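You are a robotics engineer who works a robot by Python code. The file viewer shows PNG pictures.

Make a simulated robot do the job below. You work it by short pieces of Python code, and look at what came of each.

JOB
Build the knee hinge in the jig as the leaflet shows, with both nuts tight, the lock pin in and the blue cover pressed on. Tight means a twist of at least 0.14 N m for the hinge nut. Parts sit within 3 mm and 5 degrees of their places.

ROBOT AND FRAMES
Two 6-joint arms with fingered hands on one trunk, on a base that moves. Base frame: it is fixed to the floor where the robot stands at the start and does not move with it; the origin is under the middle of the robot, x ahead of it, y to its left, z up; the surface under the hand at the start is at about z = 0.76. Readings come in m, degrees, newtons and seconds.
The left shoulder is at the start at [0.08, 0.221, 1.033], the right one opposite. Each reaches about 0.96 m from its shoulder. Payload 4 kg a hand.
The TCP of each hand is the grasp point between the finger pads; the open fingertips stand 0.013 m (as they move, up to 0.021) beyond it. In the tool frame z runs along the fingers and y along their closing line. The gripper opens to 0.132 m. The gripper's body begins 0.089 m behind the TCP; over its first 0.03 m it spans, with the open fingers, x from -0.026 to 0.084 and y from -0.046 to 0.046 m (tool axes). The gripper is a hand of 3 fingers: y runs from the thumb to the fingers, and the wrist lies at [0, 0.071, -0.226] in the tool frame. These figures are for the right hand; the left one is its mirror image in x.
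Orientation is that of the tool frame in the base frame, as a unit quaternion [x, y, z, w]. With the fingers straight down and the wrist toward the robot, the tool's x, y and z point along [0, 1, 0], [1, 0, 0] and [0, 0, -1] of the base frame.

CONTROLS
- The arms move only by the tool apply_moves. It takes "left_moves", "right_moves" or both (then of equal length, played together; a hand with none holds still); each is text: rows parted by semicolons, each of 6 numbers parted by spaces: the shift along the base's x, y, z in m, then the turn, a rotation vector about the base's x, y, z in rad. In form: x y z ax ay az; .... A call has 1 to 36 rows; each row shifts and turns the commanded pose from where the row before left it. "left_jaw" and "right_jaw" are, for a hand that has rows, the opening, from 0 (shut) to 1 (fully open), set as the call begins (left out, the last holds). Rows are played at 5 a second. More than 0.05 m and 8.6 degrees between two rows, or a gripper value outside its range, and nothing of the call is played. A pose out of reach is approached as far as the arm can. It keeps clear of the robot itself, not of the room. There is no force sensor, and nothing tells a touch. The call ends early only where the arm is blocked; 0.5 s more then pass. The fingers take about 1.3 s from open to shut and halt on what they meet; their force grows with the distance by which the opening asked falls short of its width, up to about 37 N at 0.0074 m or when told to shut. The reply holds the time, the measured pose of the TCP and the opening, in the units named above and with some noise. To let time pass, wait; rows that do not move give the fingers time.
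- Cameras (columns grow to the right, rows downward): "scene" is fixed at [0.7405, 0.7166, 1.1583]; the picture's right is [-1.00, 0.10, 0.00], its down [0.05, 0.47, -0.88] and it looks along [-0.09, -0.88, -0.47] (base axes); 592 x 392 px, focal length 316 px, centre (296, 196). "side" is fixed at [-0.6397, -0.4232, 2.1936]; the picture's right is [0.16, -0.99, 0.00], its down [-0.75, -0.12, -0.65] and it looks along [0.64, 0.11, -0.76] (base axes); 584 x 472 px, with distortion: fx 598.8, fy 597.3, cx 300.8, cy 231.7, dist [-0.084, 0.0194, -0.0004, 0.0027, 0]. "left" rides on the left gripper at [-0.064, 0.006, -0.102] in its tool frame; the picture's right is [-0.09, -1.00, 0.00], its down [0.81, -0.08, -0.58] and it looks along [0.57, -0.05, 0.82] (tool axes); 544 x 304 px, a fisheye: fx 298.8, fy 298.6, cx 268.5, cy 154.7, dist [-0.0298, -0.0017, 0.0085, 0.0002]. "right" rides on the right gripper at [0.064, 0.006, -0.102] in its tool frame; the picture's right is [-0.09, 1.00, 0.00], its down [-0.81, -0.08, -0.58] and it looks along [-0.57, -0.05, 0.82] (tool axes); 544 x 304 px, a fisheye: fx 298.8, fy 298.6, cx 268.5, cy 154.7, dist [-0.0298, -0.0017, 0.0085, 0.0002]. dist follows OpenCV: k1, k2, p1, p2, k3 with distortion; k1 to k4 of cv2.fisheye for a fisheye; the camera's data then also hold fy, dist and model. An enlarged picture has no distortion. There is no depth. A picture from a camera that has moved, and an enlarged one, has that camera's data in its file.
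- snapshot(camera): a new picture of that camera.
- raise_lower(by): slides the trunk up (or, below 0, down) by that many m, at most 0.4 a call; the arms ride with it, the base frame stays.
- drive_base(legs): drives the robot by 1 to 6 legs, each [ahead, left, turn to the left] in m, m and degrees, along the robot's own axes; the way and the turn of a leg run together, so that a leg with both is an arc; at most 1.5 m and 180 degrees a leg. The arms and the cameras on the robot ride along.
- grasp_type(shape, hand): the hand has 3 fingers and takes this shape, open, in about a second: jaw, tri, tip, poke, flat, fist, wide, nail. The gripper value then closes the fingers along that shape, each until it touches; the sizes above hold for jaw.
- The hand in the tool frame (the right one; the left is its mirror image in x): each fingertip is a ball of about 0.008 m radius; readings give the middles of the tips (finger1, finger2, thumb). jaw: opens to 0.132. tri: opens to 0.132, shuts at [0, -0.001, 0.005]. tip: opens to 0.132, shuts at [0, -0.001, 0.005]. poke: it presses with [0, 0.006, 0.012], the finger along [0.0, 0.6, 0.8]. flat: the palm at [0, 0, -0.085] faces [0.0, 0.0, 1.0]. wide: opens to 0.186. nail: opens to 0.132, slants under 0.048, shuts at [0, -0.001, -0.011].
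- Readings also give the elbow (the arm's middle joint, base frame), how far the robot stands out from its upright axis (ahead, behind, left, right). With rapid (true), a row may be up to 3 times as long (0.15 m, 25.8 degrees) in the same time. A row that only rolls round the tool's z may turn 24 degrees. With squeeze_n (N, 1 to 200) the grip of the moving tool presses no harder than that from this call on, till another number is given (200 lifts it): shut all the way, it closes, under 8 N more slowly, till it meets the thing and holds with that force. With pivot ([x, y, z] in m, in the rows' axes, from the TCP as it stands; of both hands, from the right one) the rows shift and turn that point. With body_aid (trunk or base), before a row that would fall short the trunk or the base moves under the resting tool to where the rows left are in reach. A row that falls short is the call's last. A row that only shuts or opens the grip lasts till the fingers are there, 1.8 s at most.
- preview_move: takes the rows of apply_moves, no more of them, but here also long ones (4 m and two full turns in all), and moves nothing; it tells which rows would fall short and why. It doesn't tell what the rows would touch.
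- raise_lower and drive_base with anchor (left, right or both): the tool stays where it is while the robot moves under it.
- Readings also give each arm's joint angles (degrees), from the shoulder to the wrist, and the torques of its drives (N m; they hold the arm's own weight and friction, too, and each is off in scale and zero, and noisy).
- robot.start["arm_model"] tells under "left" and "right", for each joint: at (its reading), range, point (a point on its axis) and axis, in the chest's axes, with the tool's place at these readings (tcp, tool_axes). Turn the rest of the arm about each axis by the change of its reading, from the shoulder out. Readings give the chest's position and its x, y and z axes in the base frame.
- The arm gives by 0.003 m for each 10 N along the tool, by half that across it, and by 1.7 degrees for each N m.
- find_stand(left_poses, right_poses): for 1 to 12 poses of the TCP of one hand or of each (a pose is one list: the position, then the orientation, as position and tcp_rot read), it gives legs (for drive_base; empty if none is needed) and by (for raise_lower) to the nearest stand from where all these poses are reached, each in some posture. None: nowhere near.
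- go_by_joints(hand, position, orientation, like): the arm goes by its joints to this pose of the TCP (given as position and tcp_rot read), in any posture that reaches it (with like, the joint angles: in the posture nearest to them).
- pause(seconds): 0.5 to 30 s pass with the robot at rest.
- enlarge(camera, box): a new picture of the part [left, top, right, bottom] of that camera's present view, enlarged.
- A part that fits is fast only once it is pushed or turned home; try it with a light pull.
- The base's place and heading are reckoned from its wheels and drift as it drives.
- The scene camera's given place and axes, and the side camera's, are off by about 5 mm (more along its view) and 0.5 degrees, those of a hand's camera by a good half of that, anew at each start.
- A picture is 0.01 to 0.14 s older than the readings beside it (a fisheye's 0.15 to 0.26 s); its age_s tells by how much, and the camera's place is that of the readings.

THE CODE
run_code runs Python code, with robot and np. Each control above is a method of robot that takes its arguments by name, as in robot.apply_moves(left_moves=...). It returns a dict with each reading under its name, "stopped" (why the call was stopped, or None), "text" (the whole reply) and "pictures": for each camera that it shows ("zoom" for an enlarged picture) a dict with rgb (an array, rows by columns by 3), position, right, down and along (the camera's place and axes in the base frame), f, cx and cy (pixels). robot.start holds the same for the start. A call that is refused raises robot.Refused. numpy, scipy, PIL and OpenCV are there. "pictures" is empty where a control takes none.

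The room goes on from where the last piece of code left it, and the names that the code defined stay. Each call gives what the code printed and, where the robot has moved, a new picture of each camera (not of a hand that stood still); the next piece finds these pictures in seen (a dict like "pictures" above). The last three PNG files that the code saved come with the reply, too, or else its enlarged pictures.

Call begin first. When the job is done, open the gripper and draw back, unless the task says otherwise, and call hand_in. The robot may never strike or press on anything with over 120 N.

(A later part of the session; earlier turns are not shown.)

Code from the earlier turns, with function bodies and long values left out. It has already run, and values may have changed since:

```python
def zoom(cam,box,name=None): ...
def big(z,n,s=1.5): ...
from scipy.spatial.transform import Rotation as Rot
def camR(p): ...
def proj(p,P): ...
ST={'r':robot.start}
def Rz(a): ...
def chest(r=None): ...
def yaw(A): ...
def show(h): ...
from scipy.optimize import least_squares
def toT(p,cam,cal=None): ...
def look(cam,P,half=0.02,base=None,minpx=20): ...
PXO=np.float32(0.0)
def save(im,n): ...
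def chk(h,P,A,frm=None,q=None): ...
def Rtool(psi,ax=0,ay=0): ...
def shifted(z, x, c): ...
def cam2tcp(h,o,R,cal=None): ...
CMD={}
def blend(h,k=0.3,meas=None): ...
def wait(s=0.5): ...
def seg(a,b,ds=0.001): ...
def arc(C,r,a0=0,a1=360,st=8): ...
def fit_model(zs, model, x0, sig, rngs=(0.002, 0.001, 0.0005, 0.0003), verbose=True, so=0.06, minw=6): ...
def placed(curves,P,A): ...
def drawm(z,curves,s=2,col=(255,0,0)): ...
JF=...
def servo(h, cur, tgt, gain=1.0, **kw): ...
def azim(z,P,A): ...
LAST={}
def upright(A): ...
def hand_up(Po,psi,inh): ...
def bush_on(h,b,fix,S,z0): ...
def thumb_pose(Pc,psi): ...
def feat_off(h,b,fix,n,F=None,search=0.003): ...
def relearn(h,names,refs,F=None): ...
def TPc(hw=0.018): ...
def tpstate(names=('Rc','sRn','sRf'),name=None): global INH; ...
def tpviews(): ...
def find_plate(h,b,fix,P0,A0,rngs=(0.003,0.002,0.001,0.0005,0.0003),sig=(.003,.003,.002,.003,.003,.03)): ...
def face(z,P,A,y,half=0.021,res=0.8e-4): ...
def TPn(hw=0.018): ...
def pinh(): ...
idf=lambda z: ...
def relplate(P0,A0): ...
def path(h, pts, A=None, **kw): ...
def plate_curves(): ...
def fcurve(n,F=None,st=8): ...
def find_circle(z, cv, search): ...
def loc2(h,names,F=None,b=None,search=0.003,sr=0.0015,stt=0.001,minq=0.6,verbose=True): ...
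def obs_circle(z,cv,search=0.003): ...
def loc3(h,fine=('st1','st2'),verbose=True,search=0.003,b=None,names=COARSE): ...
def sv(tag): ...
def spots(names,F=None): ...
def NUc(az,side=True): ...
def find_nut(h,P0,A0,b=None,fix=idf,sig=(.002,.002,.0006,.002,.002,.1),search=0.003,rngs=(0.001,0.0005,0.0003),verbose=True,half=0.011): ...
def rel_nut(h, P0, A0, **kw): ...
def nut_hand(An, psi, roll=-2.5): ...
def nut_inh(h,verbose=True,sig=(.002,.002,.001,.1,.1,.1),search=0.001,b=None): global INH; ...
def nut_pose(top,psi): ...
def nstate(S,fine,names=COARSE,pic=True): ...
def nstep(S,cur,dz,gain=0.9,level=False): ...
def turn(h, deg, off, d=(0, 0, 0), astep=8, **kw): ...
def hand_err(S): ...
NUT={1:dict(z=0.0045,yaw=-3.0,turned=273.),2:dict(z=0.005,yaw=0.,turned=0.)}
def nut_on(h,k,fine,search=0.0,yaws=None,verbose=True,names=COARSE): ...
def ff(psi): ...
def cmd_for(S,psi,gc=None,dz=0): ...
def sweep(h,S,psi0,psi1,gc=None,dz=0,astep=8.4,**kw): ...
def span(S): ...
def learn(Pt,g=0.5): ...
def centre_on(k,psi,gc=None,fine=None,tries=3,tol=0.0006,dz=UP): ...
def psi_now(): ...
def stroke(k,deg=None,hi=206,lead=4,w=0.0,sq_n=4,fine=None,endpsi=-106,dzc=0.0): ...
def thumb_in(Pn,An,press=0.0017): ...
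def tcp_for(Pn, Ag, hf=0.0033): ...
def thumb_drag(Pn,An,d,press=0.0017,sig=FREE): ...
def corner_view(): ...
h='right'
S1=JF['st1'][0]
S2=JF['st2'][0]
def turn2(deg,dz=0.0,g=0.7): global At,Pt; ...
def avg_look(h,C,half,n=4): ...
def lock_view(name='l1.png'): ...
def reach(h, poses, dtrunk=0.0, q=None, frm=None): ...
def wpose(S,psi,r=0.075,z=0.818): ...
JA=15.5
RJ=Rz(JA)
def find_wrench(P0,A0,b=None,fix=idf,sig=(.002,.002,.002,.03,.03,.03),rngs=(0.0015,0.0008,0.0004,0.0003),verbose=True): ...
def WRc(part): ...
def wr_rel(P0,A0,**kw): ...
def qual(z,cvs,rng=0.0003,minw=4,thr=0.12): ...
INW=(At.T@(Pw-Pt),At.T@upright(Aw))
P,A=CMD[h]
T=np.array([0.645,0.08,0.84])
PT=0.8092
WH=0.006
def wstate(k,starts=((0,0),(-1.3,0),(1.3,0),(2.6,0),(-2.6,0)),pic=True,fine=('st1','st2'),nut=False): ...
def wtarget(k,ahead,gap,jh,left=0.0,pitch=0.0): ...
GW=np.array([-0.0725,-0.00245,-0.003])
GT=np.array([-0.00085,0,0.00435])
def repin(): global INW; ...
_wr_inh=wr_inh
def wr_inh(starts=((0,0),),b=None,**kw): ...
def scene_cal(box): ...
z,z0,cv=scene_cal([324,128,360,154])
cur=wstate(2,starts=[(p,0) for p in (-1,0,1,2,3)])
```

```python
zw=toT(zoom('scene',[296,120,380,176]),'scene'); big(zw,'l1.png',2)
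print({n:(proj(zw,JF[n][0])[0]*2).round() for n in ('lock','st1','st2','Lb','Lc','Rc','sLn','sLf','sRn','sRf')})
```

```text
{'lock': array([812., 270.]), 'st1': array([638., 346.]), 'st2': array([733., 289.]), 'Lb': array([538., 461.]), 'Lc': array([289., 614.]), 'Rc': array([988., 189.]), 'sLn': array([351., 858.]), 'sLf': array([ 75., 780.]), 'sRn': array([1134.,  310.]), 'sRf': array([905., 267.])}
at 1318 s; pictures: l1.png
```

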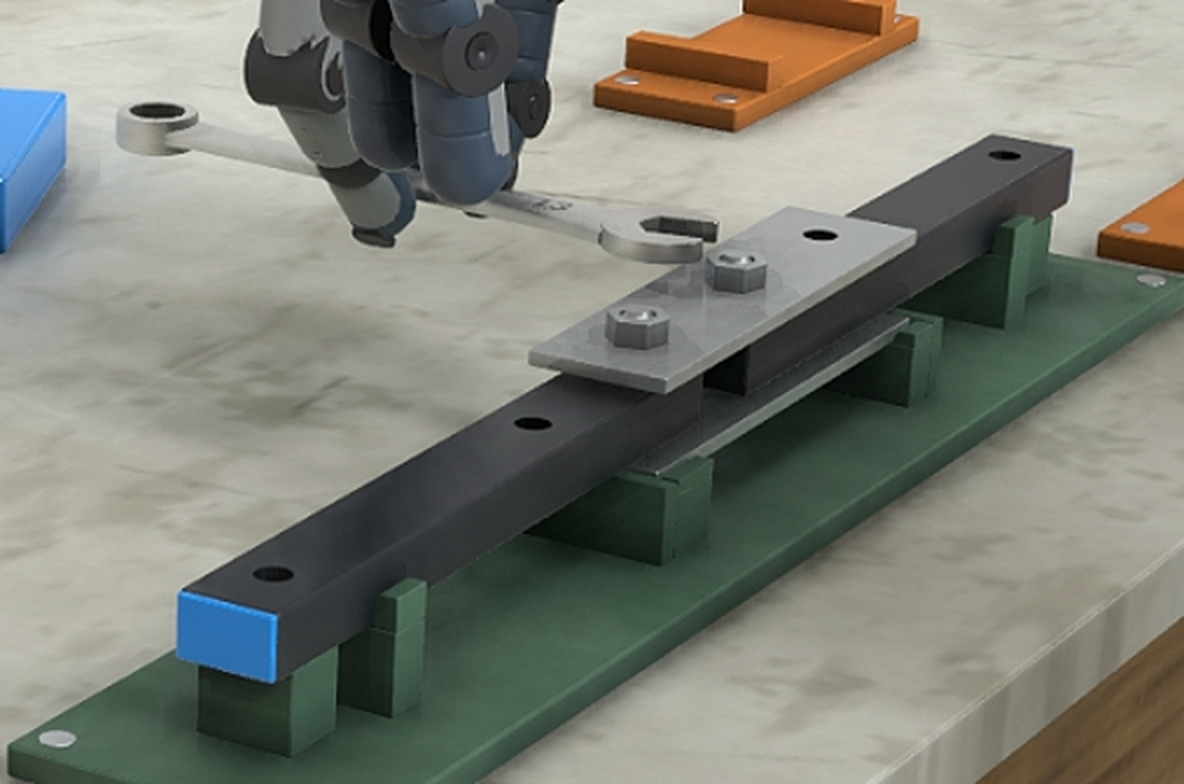

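```python
obsS={'lock':(820,235),'st1':(637,311),'st2':(736.5,255.5),'Lb':(532.5,423.5),'Lc':(273,574),'Rc':(1005,155.5),'sLf':(57,739),'sRn':(1151,281)}
cS=zw['position'].copy()
def rs(x): 
    zz=shifted(zw,x,cS); return np.r_[np.concatenate([(proj(zz,JF[n][0])[0]*2-PXO*2-np.array(p))/1.0 for n,p in obsS.items()]),x[:3]/0.05,x[3:]/0.03]
fS=least_squares(rs,np.zeros(6),x_scale=1e-3); XS=fS.x; print(np.degrees(XS[:3]),XS[3:]*1e3,fS.fun[:-6].round(1))
def sz(box): return shifted(toT(zoom('scene',box),'scene'),XS,cS)
def WRfull():
    m=1e-3; J=lambda p:RJ@(np.array(p,float)*m); out=[]
    for zz in (0,-6):
        out+=[seg(J((-3.75,s*6.7,zz)),J((9.5,s*6.7,zz)),0.0007) for s in (1,-1)]+[arc(np.array([-1,-0.35,zz])*m,0.0148,58,328,4)]
    return out
z=sz([324,128,360,154]); save(drawm(z,placed(WRfull(),*cur)+[arc(S2,0.003),arc(JF['lock'][0],0.00435)]),'l1.png')
```

```text
[0.2586 0.4566 1.2361] [-17.2688 -11.8913  -0.9372] [-0.1  0.7  0.7 -1.2  0.3 -0.9  0.1  0.7 -0.8  0.7 -0.5  0.9  0.3 -0.4  0.  -0.5]
at 1318 s; pictures: l1.png
```

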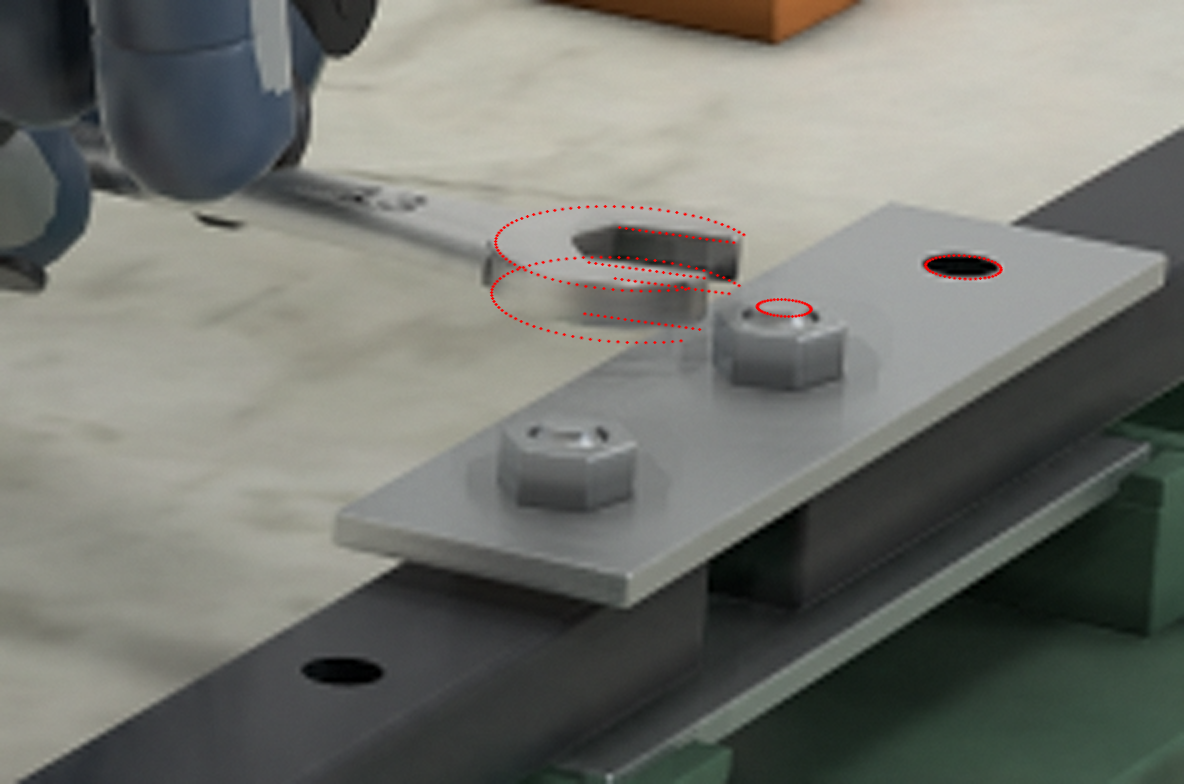

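```python
WH=0.005
def WRfull():
    m=1e-3; J=lambda p:RJ@(np.array(p,float)*m); out=[]
    for zz in (0,-5):
        out+=[seg(J((-3.75,s*6.7,zz)),J((9.5,s*6.7,zz)),0.001) for s in (1,-1)]+[arc(np.array([-1,-0.35,zz])*m,0.0148,58,328,6)]
    return out
def wscene(cur,k,name='l2.png'):
    box=[330,132,358,152] if k==2 else [323,135,351,156]
    save(drawm(sz(box),placed(WRfull(),*cur)+[arc(JF['st%d'%k][0],0.003)]),name)
servo(h,cur,wtarget(2,0.0155,0.0008,194.7),n=4); wait()
cur=wstate(2); wscene(cur,2)
```

```text
loc ['lock', 'sLf', 'Lc', 'Rc', 'sRf', 'st1', 'st2'] {'st1': 0.64, 'st2': 0.84} rot [-0.17 -0.02 -0.01] t [ 0.44  1.58 -1.1 ] res [0.27 0.29 0.11 0.34 0.1  0.1  0.07]
wrench q 0.86 head in tool [-73.45   0.62   5.35] grip [-0.85 -0.3   4.35] yaw in tool -1.41 | world pitch(head up) 0.51 roll -0.12 w 0.0142
  nut from jaw seat: ahead 15.95 left -0.20 | head bottom over plate 0.08 | jaw heading 194.91 (mod 60: 14.91) nut yaw 14.74 | pitch 0.48 roll 0.05 hand psi 270.87
at 1320 s; pictures: scene, right, side, l1.png, l2.png
```

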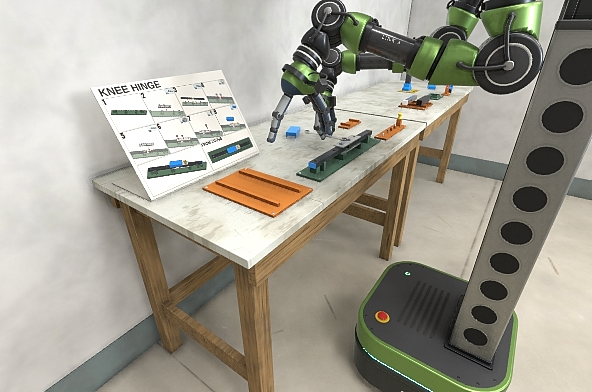

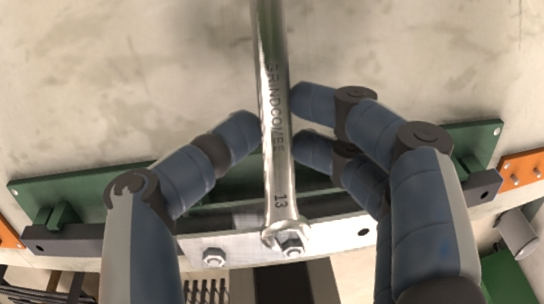

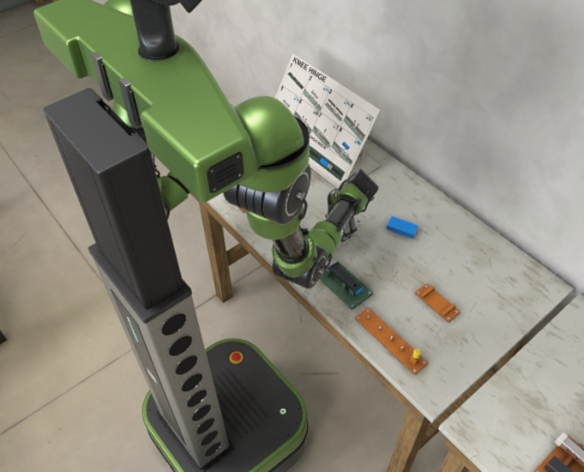

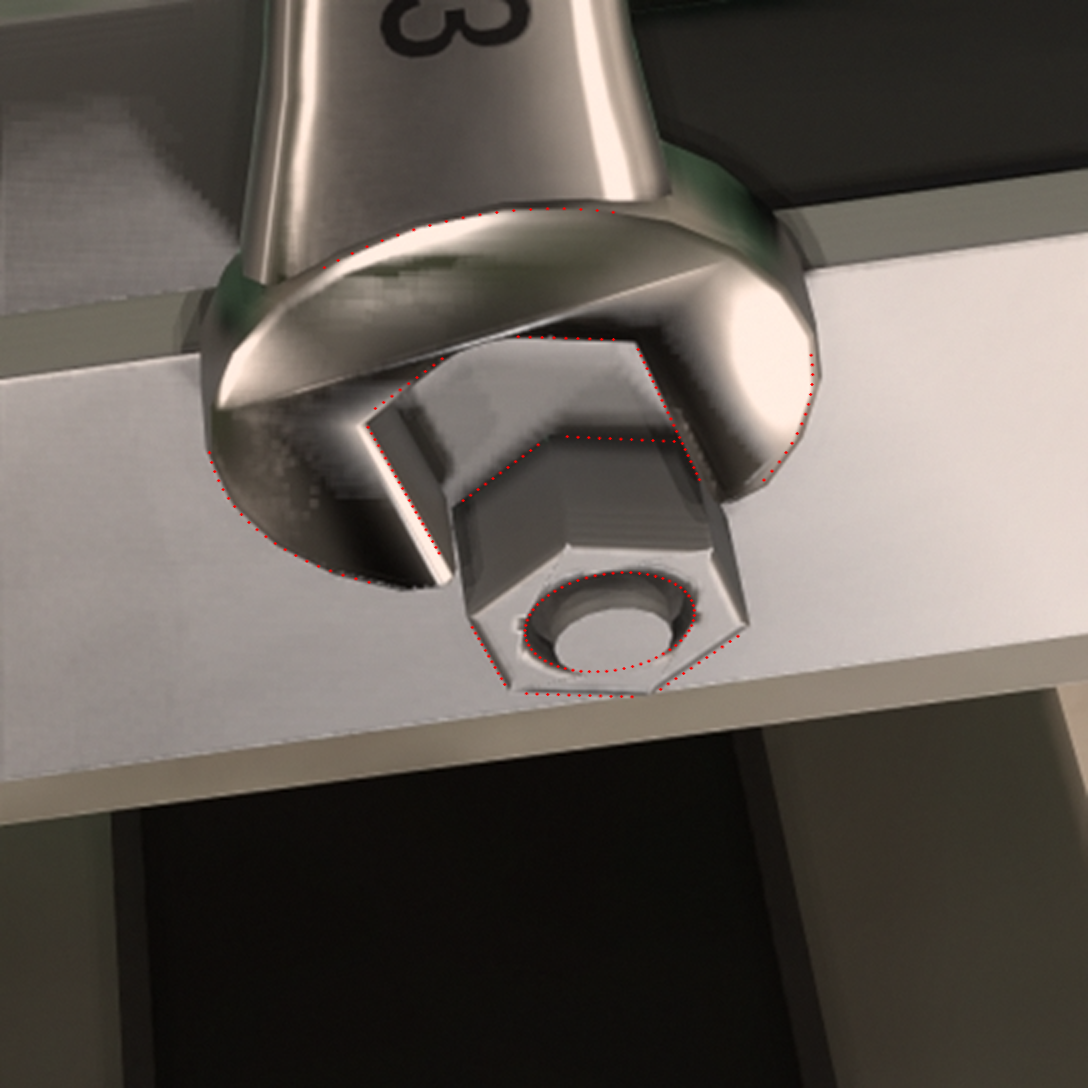

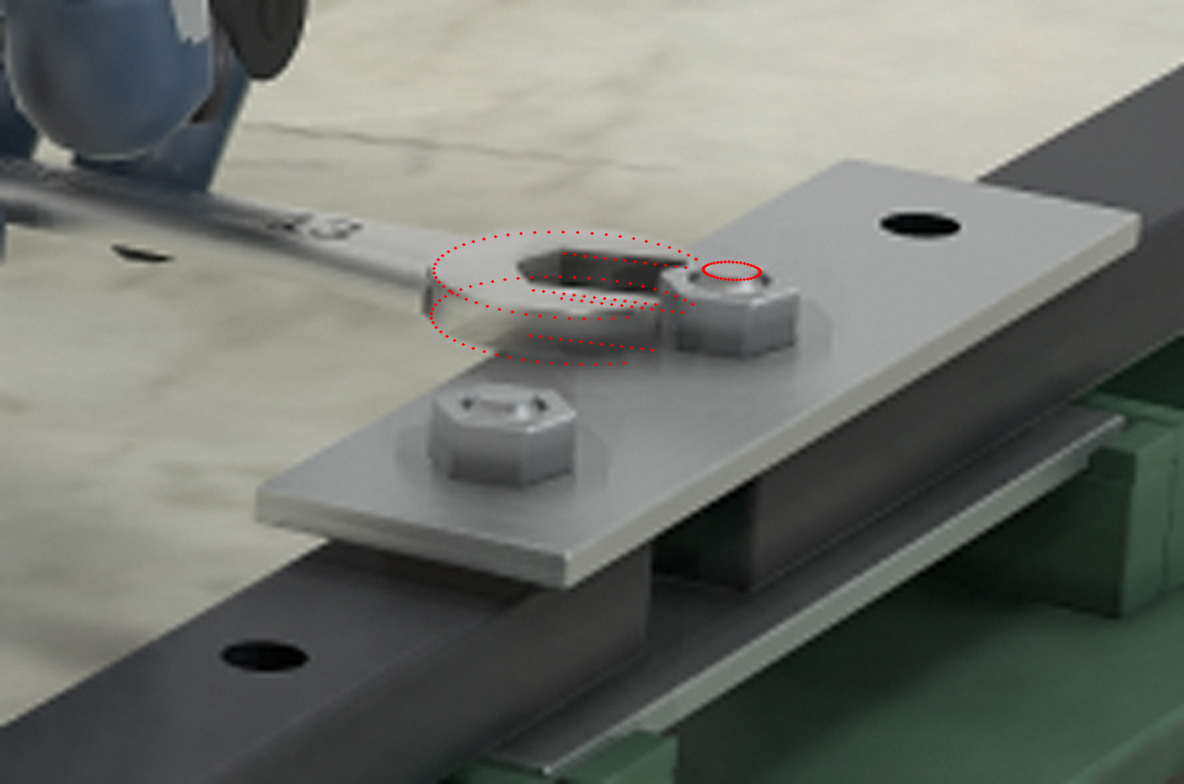

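```python
def wslide(d,jh,dz=0.0,n=None,left=0.0):
    P,A=CMD[h]; path(h,[(P+Rz(jh)@[d,left,0]+[0,0,dz],n or max(1,int(abs(d)/0.0012)))]); wait()
wslide(0.007,194.7,dz=0.0002,left=-0.0001)
cur=wstate(2); wscene(cur,2); print(ST['r']['right_fingertips'])
```

```text
!! off [ 2.9806 -1.936   0.5205] None
loc ['lock', 'sLf', 'Lc', 'Rc', 'sRf', 'st1', 'st2'] {'st1': 0.84, 'st2': 0.82} rot [-0.1  -0.09 -0.03] t [ 1.48  0.63 -0.84] res [0.27 0.23 0.12 0.36 0.09 0.06 0.06]
wrench q 0.79 head in tool [-73.44   0.05   5.52] grip [-0.85 -0.36  4.35] yaw in tool -1.81 | world pitch(head up) 0.43 roll -0.02 w 0.0142
  nut from jaw seat: ahead 9.41 left 0.20 | head bottom over plate 0.19 | jaw heading 194.52 (mod 60: 14.52) nut yaw 14.74 | pitch 0.34 roll 0.07 hand psi 270.87
[[0.0118, 0.0141, 0.0057], [-0.0118, 0.0131, 0.0052], [-0.0004, -0.0143, 0.0027]]
at 1321 s; pictures: scene, right, side, l1.png, l2.png
```

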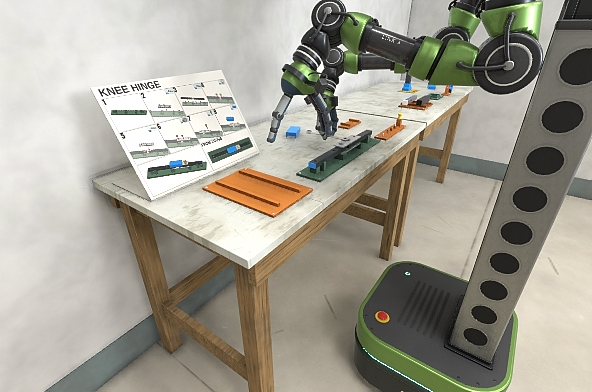

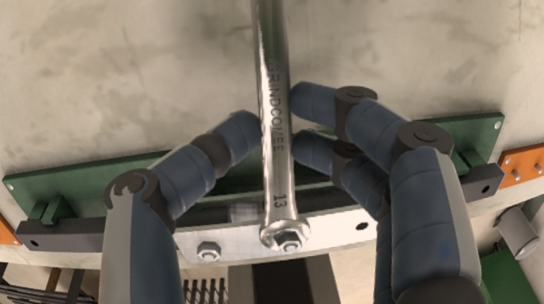

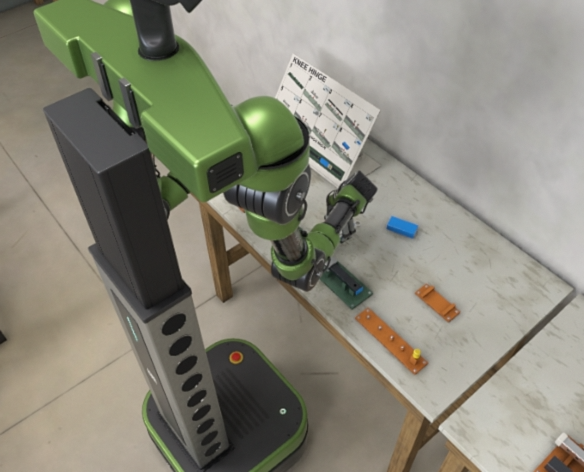

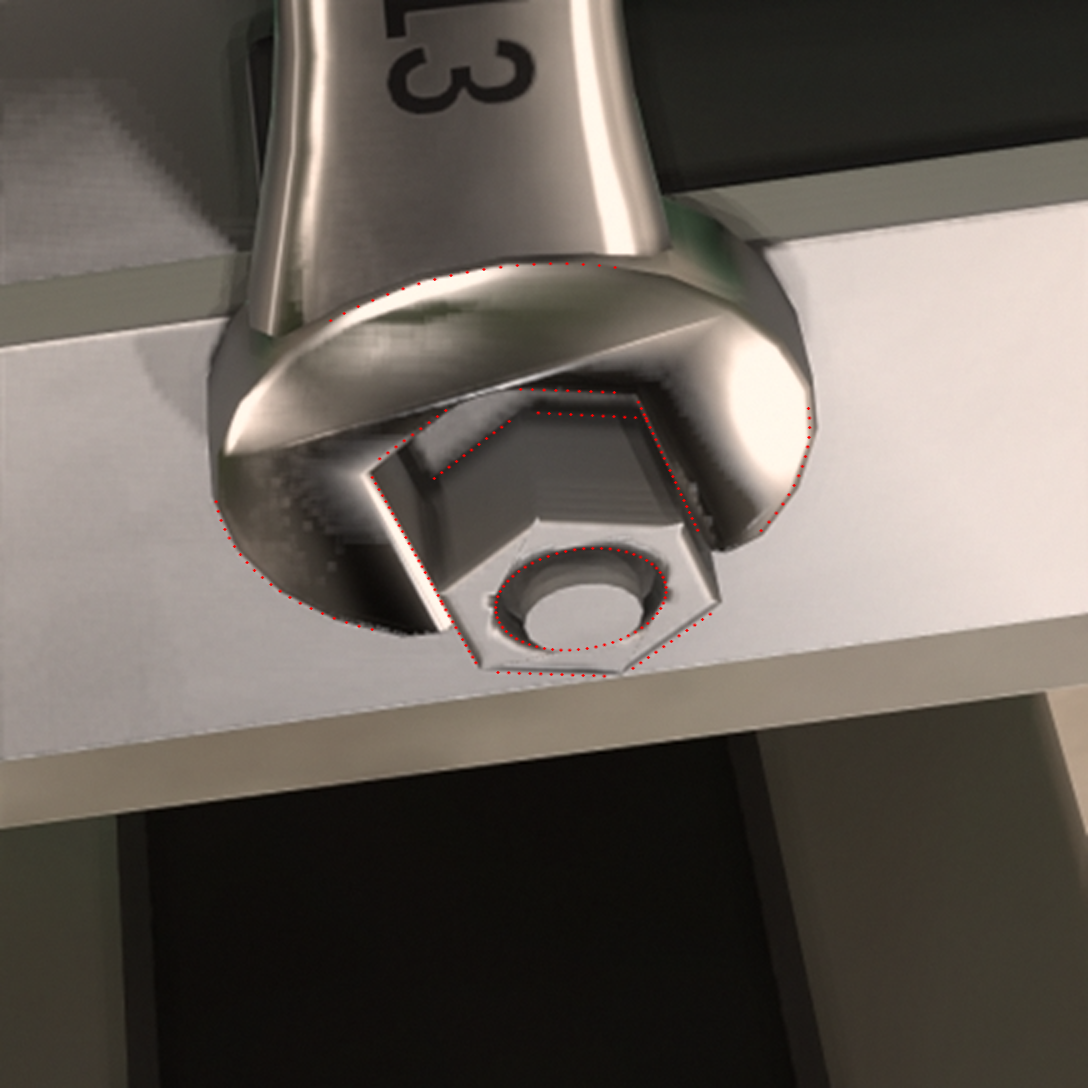

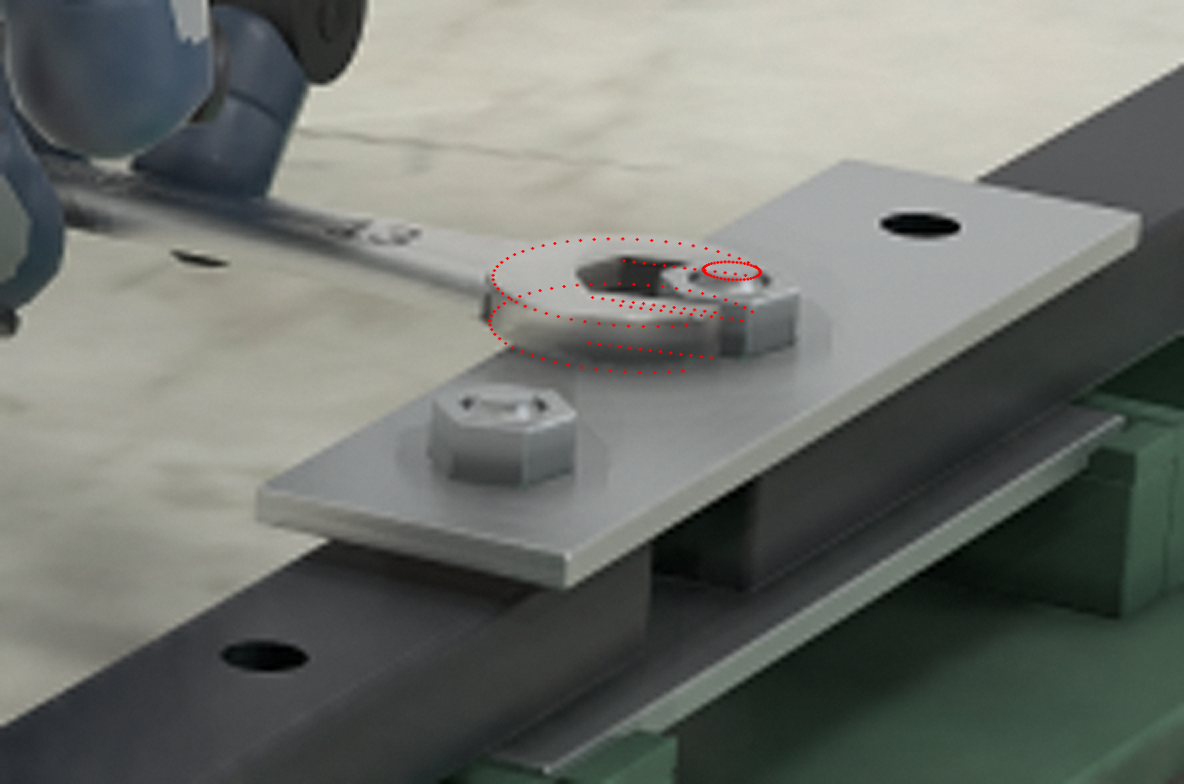

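```python
blend(h,1.0)
wslide(0.0083,194.7,left=0.0003)
cur=wstate(2); wscene(cur,2); print(ST['r']['right_fingertips'],ST['r']['right_joint torques'])
```

```text
!! off [-2.4845  1.1414 -1.3   ] None
loc ['lock', 'Lc', 'Rc', 'sRf', 'st1', 'st2'] {'st1': 0.98, 'st2': 0.87} rot [-0.02 -0.31 -0.03] t [1.62 0.33 1.8 ] res [0.31 0.02 0.18 0.04 0.08 0.05]
wrench q 0.65 head in tool [-73.45  -0.68   4.47] grip [-0.84 -0.57  4.33] yaw in tool -2.17 | world pitch(head up) 1.00 roll 1.61 w 0.0142
  nut from jaw seat: ahead 0.81 left -0.13 | head bottom over plate 1.36 | jaw heading 194.02 (mod 60: 14.02) nut yaw 14.74 | pitch 0.69 roll 1.62 hand psi 270.76
[[0.0118, 0.0141, 0.0057], [-0.0118, 0.0131, 0.0052], [-0.0004, -0.0143, 0.0027]] [-0.31, 13.48, 0.99, 7.53, 0.37, 0.01, -0.16]
at 1323 s; pictures: scene, right, side, l1.png, l2.png
```

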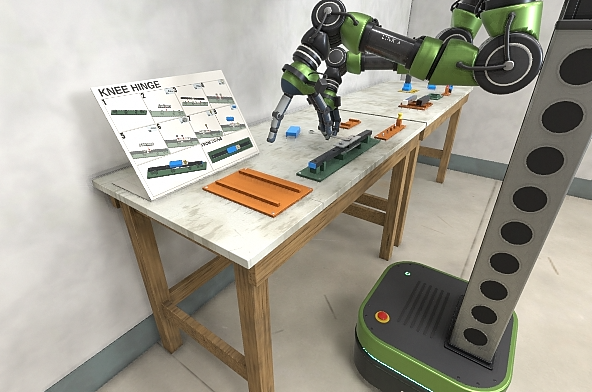

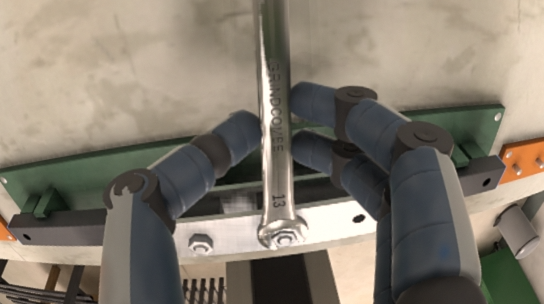

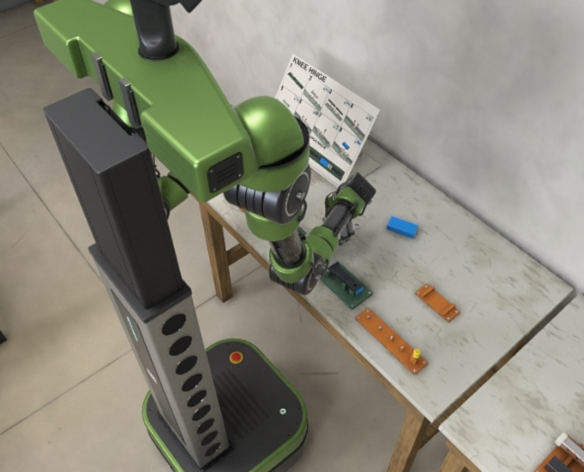

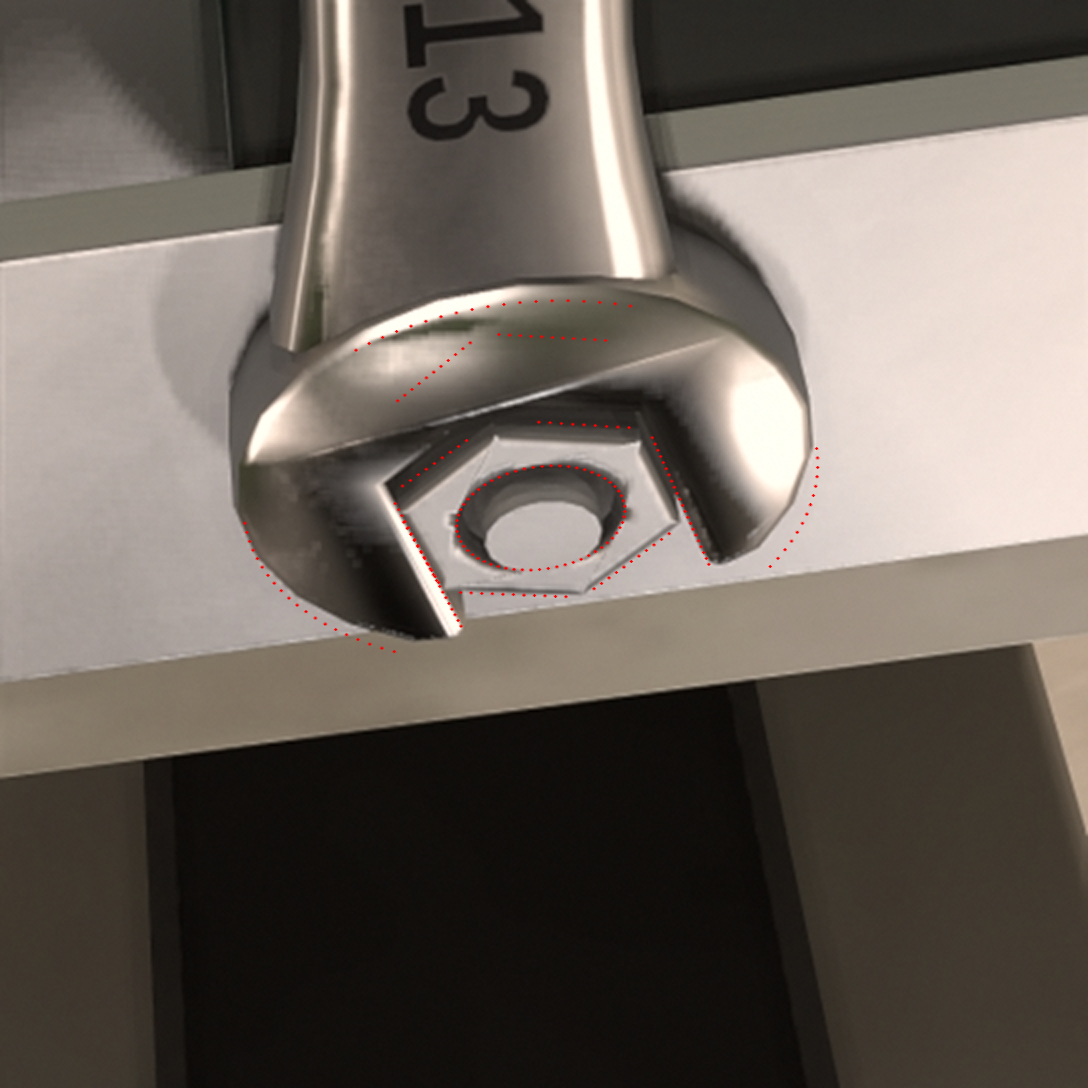

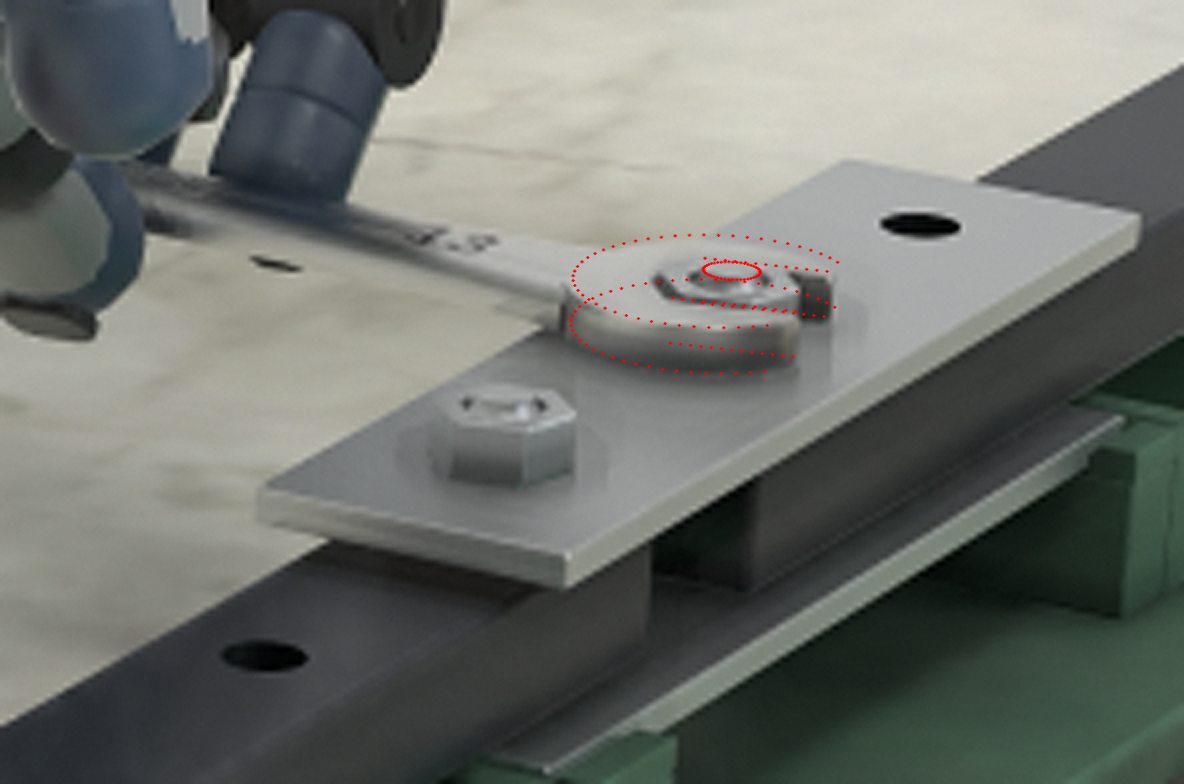

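```python
WRc0=WRc; ONNUT={'on':True}
def WRc(part):
    c=WRc0(part)
    return c[4:] if (part=='head' and ONNUT['on']) else c
def hex_yaw(k,b,fix,yaws):
    S=JF['st%d'%k][0]+[0,0,NUT[k]['z']]; z=fix(look(h,S,0.009,b)); R=0.0064/np.cos(np.pi/6); cs=[R*np.array([np.cos(a),np.sin(a),0]) for a in np.radians(np.arange(0,361,60))]
    cv=[seg(cs[i]+(cs[i+1]-cs[i])*0.1,cs[i]+(cs[i+1]-cs[i])*0.9,0.0004) for i in range(6)]; best=None
    for y0 in yaws:
        mod=lambda x,z:placed(cv,S+np.r_[x[:2],0],Rz(y0+np.degrees(x[2])))
        x,sd=fit_model([z],mod,np.zeros(3),(.0005,.0005,0.1),(0.0007,0.0004,0.00025),verbose=False,minw=4); ql=qual(z,mod(x,z))
        if best is None or ql>best[0]: best=(ql,y0+np.degrees(x[2]),mod(x,z))
    LAST['himg']=drawm(z,best[2]); return best[1],best[0]
LOG=[]
def wlog(k,guess=None):
    b,fix=loc3(h,fine=('st1','st2'),verbose=False); P,A,Pt,At,ql=wr_inh(((0,0),(-1,0),(1,0)),b=b,verbose=False); zb=fix(b); Pt,At=cam2tcp(h,zb['position'],camR(zb)); P,A=Pt+At@INW[0],At@INW[1]
    S=JF['st%d'%k][0]; jh=np.degrees(np.arctan2(A[1,0],A[0,0]))%360+JA; e=Rz(jh).T@(S-P); g=INW[0]+INW[1]@GW
    ny,qn=hex_yaw(k,b,fix,[jh,jh+4]); LAST['hand']=(Pt,At); st=At.T@(S-Pt); ft=np.array(ST['r']['right_fingertips'])*1e3
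    print('psi %.2f jaw %.2f nut %.2f (q %.2f/%.2f) | ahead %.2f left %.2f gap %.2f roll %.1f | grip y %.2f yaw in tool %.2f | stud in tool %s | tips y %s z %s | tq %s'%(yaw(At),jh,ny,ql,qn,e[0]*1e3,e[1]*1e3,(P[2]-WH-PT)*1e3,np.degrees(A[2,1]),g[1]*1e3,np.degrees(np.arctan2(INW[1][1,0],-INW[1][0,0])),(st*1e3).round(1),ft[:,1].round(1),ft[:,2].round(1),ST['r']['right_joint torques']))
    LOG.append((k,yaw(At),jh,ny)); return P,A
def wturn(k,deg,n=None):
    Pt,At=LAST['hand']; S=JF['st%d'%k][0]; off=At.T@(np.r_[S[:2],Pt[2]]-Pt)
    turn(h,deg,off,astep=abs(deg)/(n or max(1,int(np.ceil(abs(deg)/1.0))))+1e-6); wait(); return wlog(k)
blend(h,0.5); repin(); INW=(INW[0],INW[1]@Rot.from_euler('xy',[-1.6,0.6],degrees=True).as_matrix()); repin()
cur=wlog(2)
cur=wturn(2,-3); cur=wturn(2,-3); save(LAST['img'],'l1.png'); save(LAST['himg'],'l2.png')
```

```text
psi 270.76 jaw 193.66 nut 194.66 (q 0.91/0.95) | ahead 0.80 left 0.13 gap 0.04 roll -0.6 | grip y -0.47 yaw in tool -2.62 | stud in tool [-74.3  -0.5   3.2] | tips y [ 14.1  13.1 -14.3] z [5.7 5.2 2.7] | tq [-0.31, 13.48, 0.99, 7.53, 0.37, 0.01, -0.16]
psi 267.68 jaw 190.98 nut 193.21 (q 0.91/0.99) | ahead 0.96 left 0.14 gap 0.20 roll -0.7 | grip y -0.47 yaw in tool -2.18 | stud in tool [-74.5   0.1   3.4] | tips y [ 14.1  13.1 -14.3] z [5.7 5.2 2.7] | tq [-0.43, 13.12, 0.81, 7.2, 0.36, -0.06, -0.16]
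psi 264.69 jaw 187.85 nut 189.97 (q 0.62/0.96) | ahead 0.40 left 0.06 gap -0.13 roll -1.8 | grip y -0.65 yaw in tool -2.37 | stud in tool [-74.   -0.4   3.7] | tips y [ 14.1  13.1 -14.3] z [5.7 5.2 2.7] | tq [-0.67, 12.3, 0.99, 6.89, 0.52, -0.36, -0.03]
at 1326 s; pictures: scene, right, side, l1.png, l2.png
```

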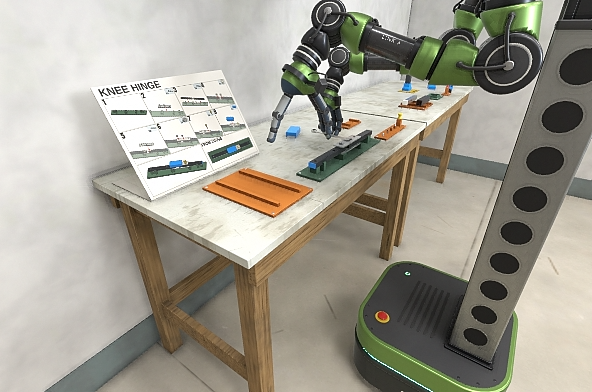

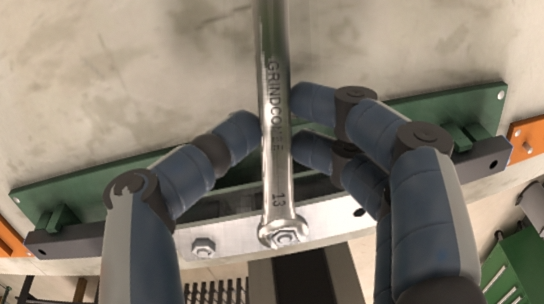

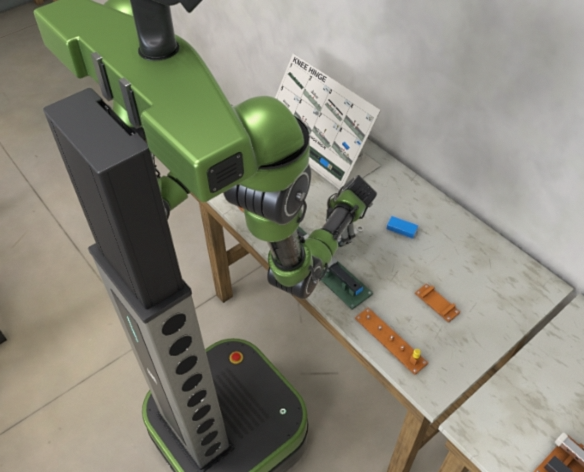

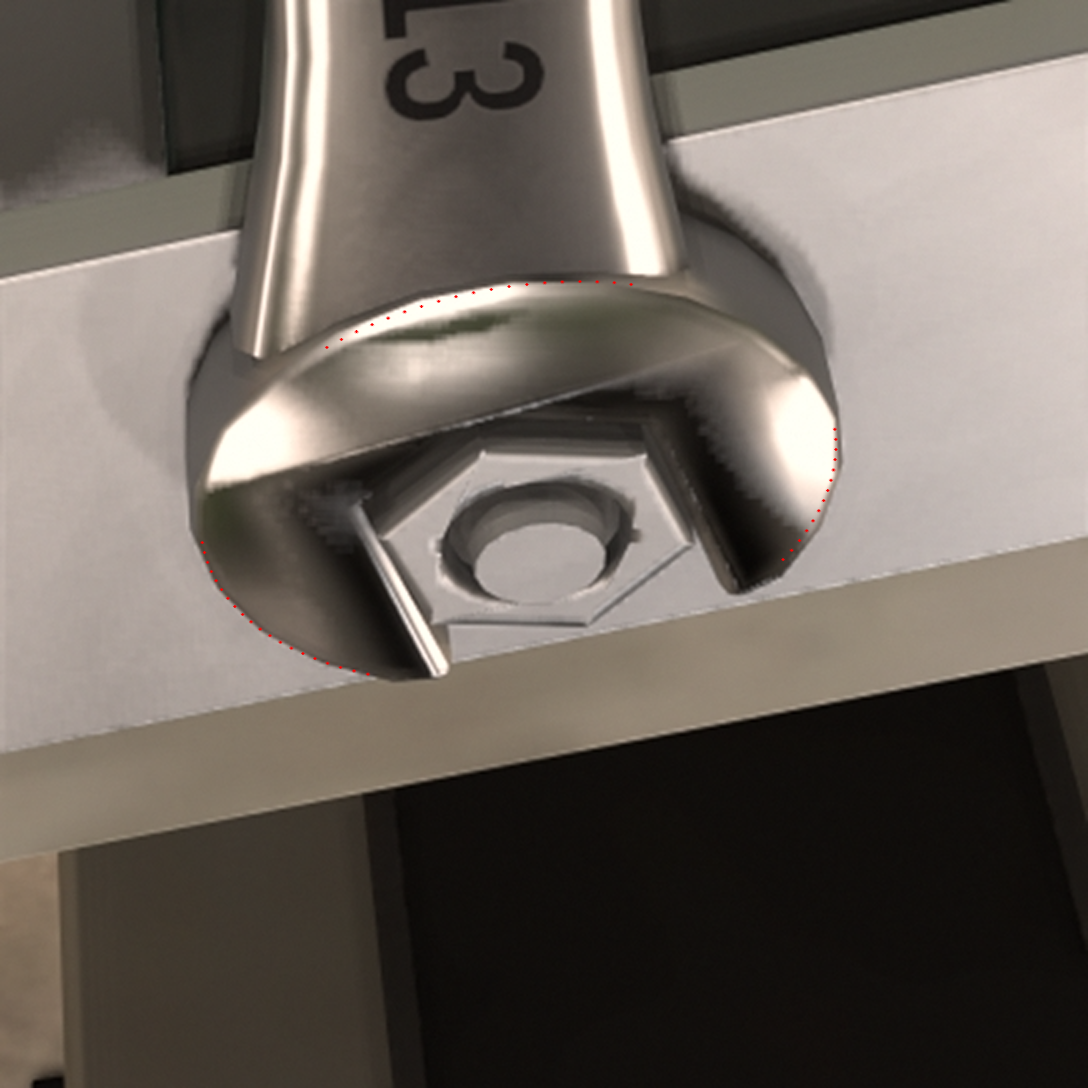

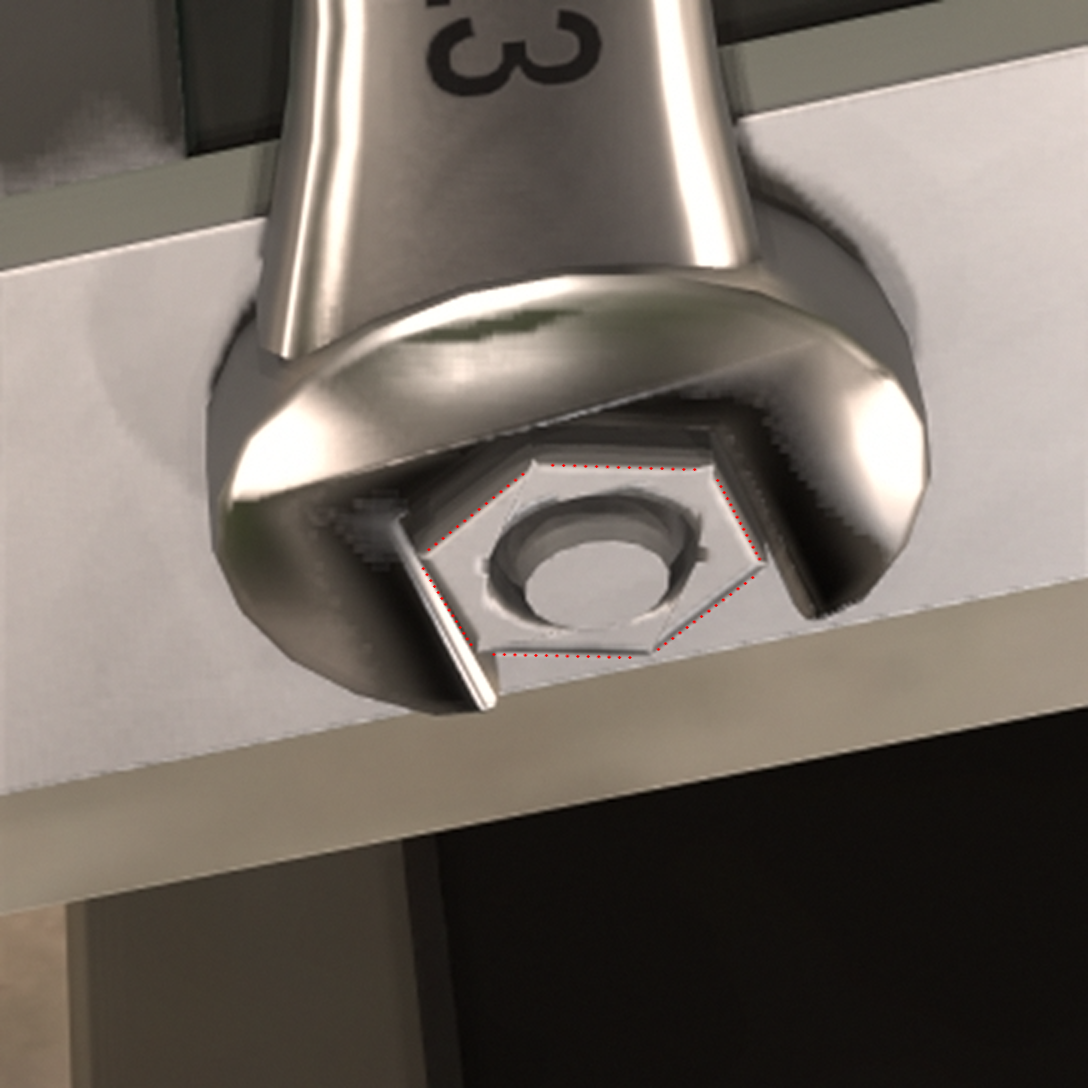

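```python
for i in range(6):
    cur=wturn(2,-4); g=INW[0]+INW[1]@GW
    if g[1]<-0.0012 or (LOG[-1][3]-LOG[-1][2])>5: break
save(LAST['himg'],'l2.png'); big(zoom('scene',[324,128,360,154]),'l3.png',1.5)
```

```text
psi 260.57 jaw 184.29 nut 186.76 (q 0.75/0.92) | ahead 0.58 left 0.17 gap 0.15 roll -0.7 | grip y -0.59 yaw in tool -1.71 | stud in tool [-74.1   0.5   2.4] | tips y [ 14.1  13.1 -14.3] z [5.7 5.2 2.7] | tq [-0.43, 11.71, 0.79, 6.92, 0.37, -0.2, -0.08]
psi 256.72 jaw 180.20 nut 182.58 (q 0.91/0.86) | ahead 1.00 left 0.08 gap 0.36 roll 0.1 | grip y -0.66 yaw in tool -2.02 | stud in tool [-74.5   0.    3.6] | tips y [ 14.1  13.1 -14.3] z [5.7 5.2 2.7] | tq [-0.23, 12.77, 0.98, 7.44, 0.26, 0.08, -0.23]
psi 252.72 jaw 176.27 nut 178.91 (q 0.49/0.89) | ahead 0.22 left 0.17 gap 0.01 roll -0.4 | grip y -0.67 yaw in tool -1.98 | stud in tool [-73.8   0.    3.7] | tips y [ 14.1  13.1 -14.3] z [5.7 5.2 2.7] | tq [-0.69, 11.2, 1.12, 7.01, 0.53, -0.3, 0.03]
psi 248.60 jaw 171.78 nut 174.45 (q 0.62/0.96) | ahead 0.24 left 0.14 gap 0.05 roll -0.2 | grip y -0.70 yaw in tool -2.30 | stud in tool [-73.8  -0.5   3. ] | tips y [ 14.1  13.1 -14.3] z [5.7 5.2 2.7] | tq [-0.58, 11.19, 0.84, 7.16, 0.49, -0.24, -0.06]
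psi 244.65 jaw 167.90 nut 170.55 (q 0.64/0.90) | ahead 0.59 left 0.02 gap 0.24 roll -0.4 | grip y -0.72 yaw in tool -2.27 | stud in tool [-74.1  -0.5   4. ] | tips y [ 14.1  13.1 -14.3] z [5.7 5.2 2.7] | tq [-0.28, 11.1, 0.91, 7.54, 0.34, 0.0, -0.19]
psi 240.72 jaw 164.68 nut 167.22 (q 0.79/0.95) | ahead 0.15 left 0.12 gap -0.28 roll 0.8 | grip y -0.67 yaw in tool -1.62 | stud in tool [-73.7   0.4   3.9] | tips y [ 14.1  13.1 -14.3] z [5.7 5.2 2.7] | tq [-0.51, 10.44, 0.96, 7.26, 0.47, -0.13, -0.1]
at 1337 s; pictures: scene, right, side, l2.png, l3.png
```

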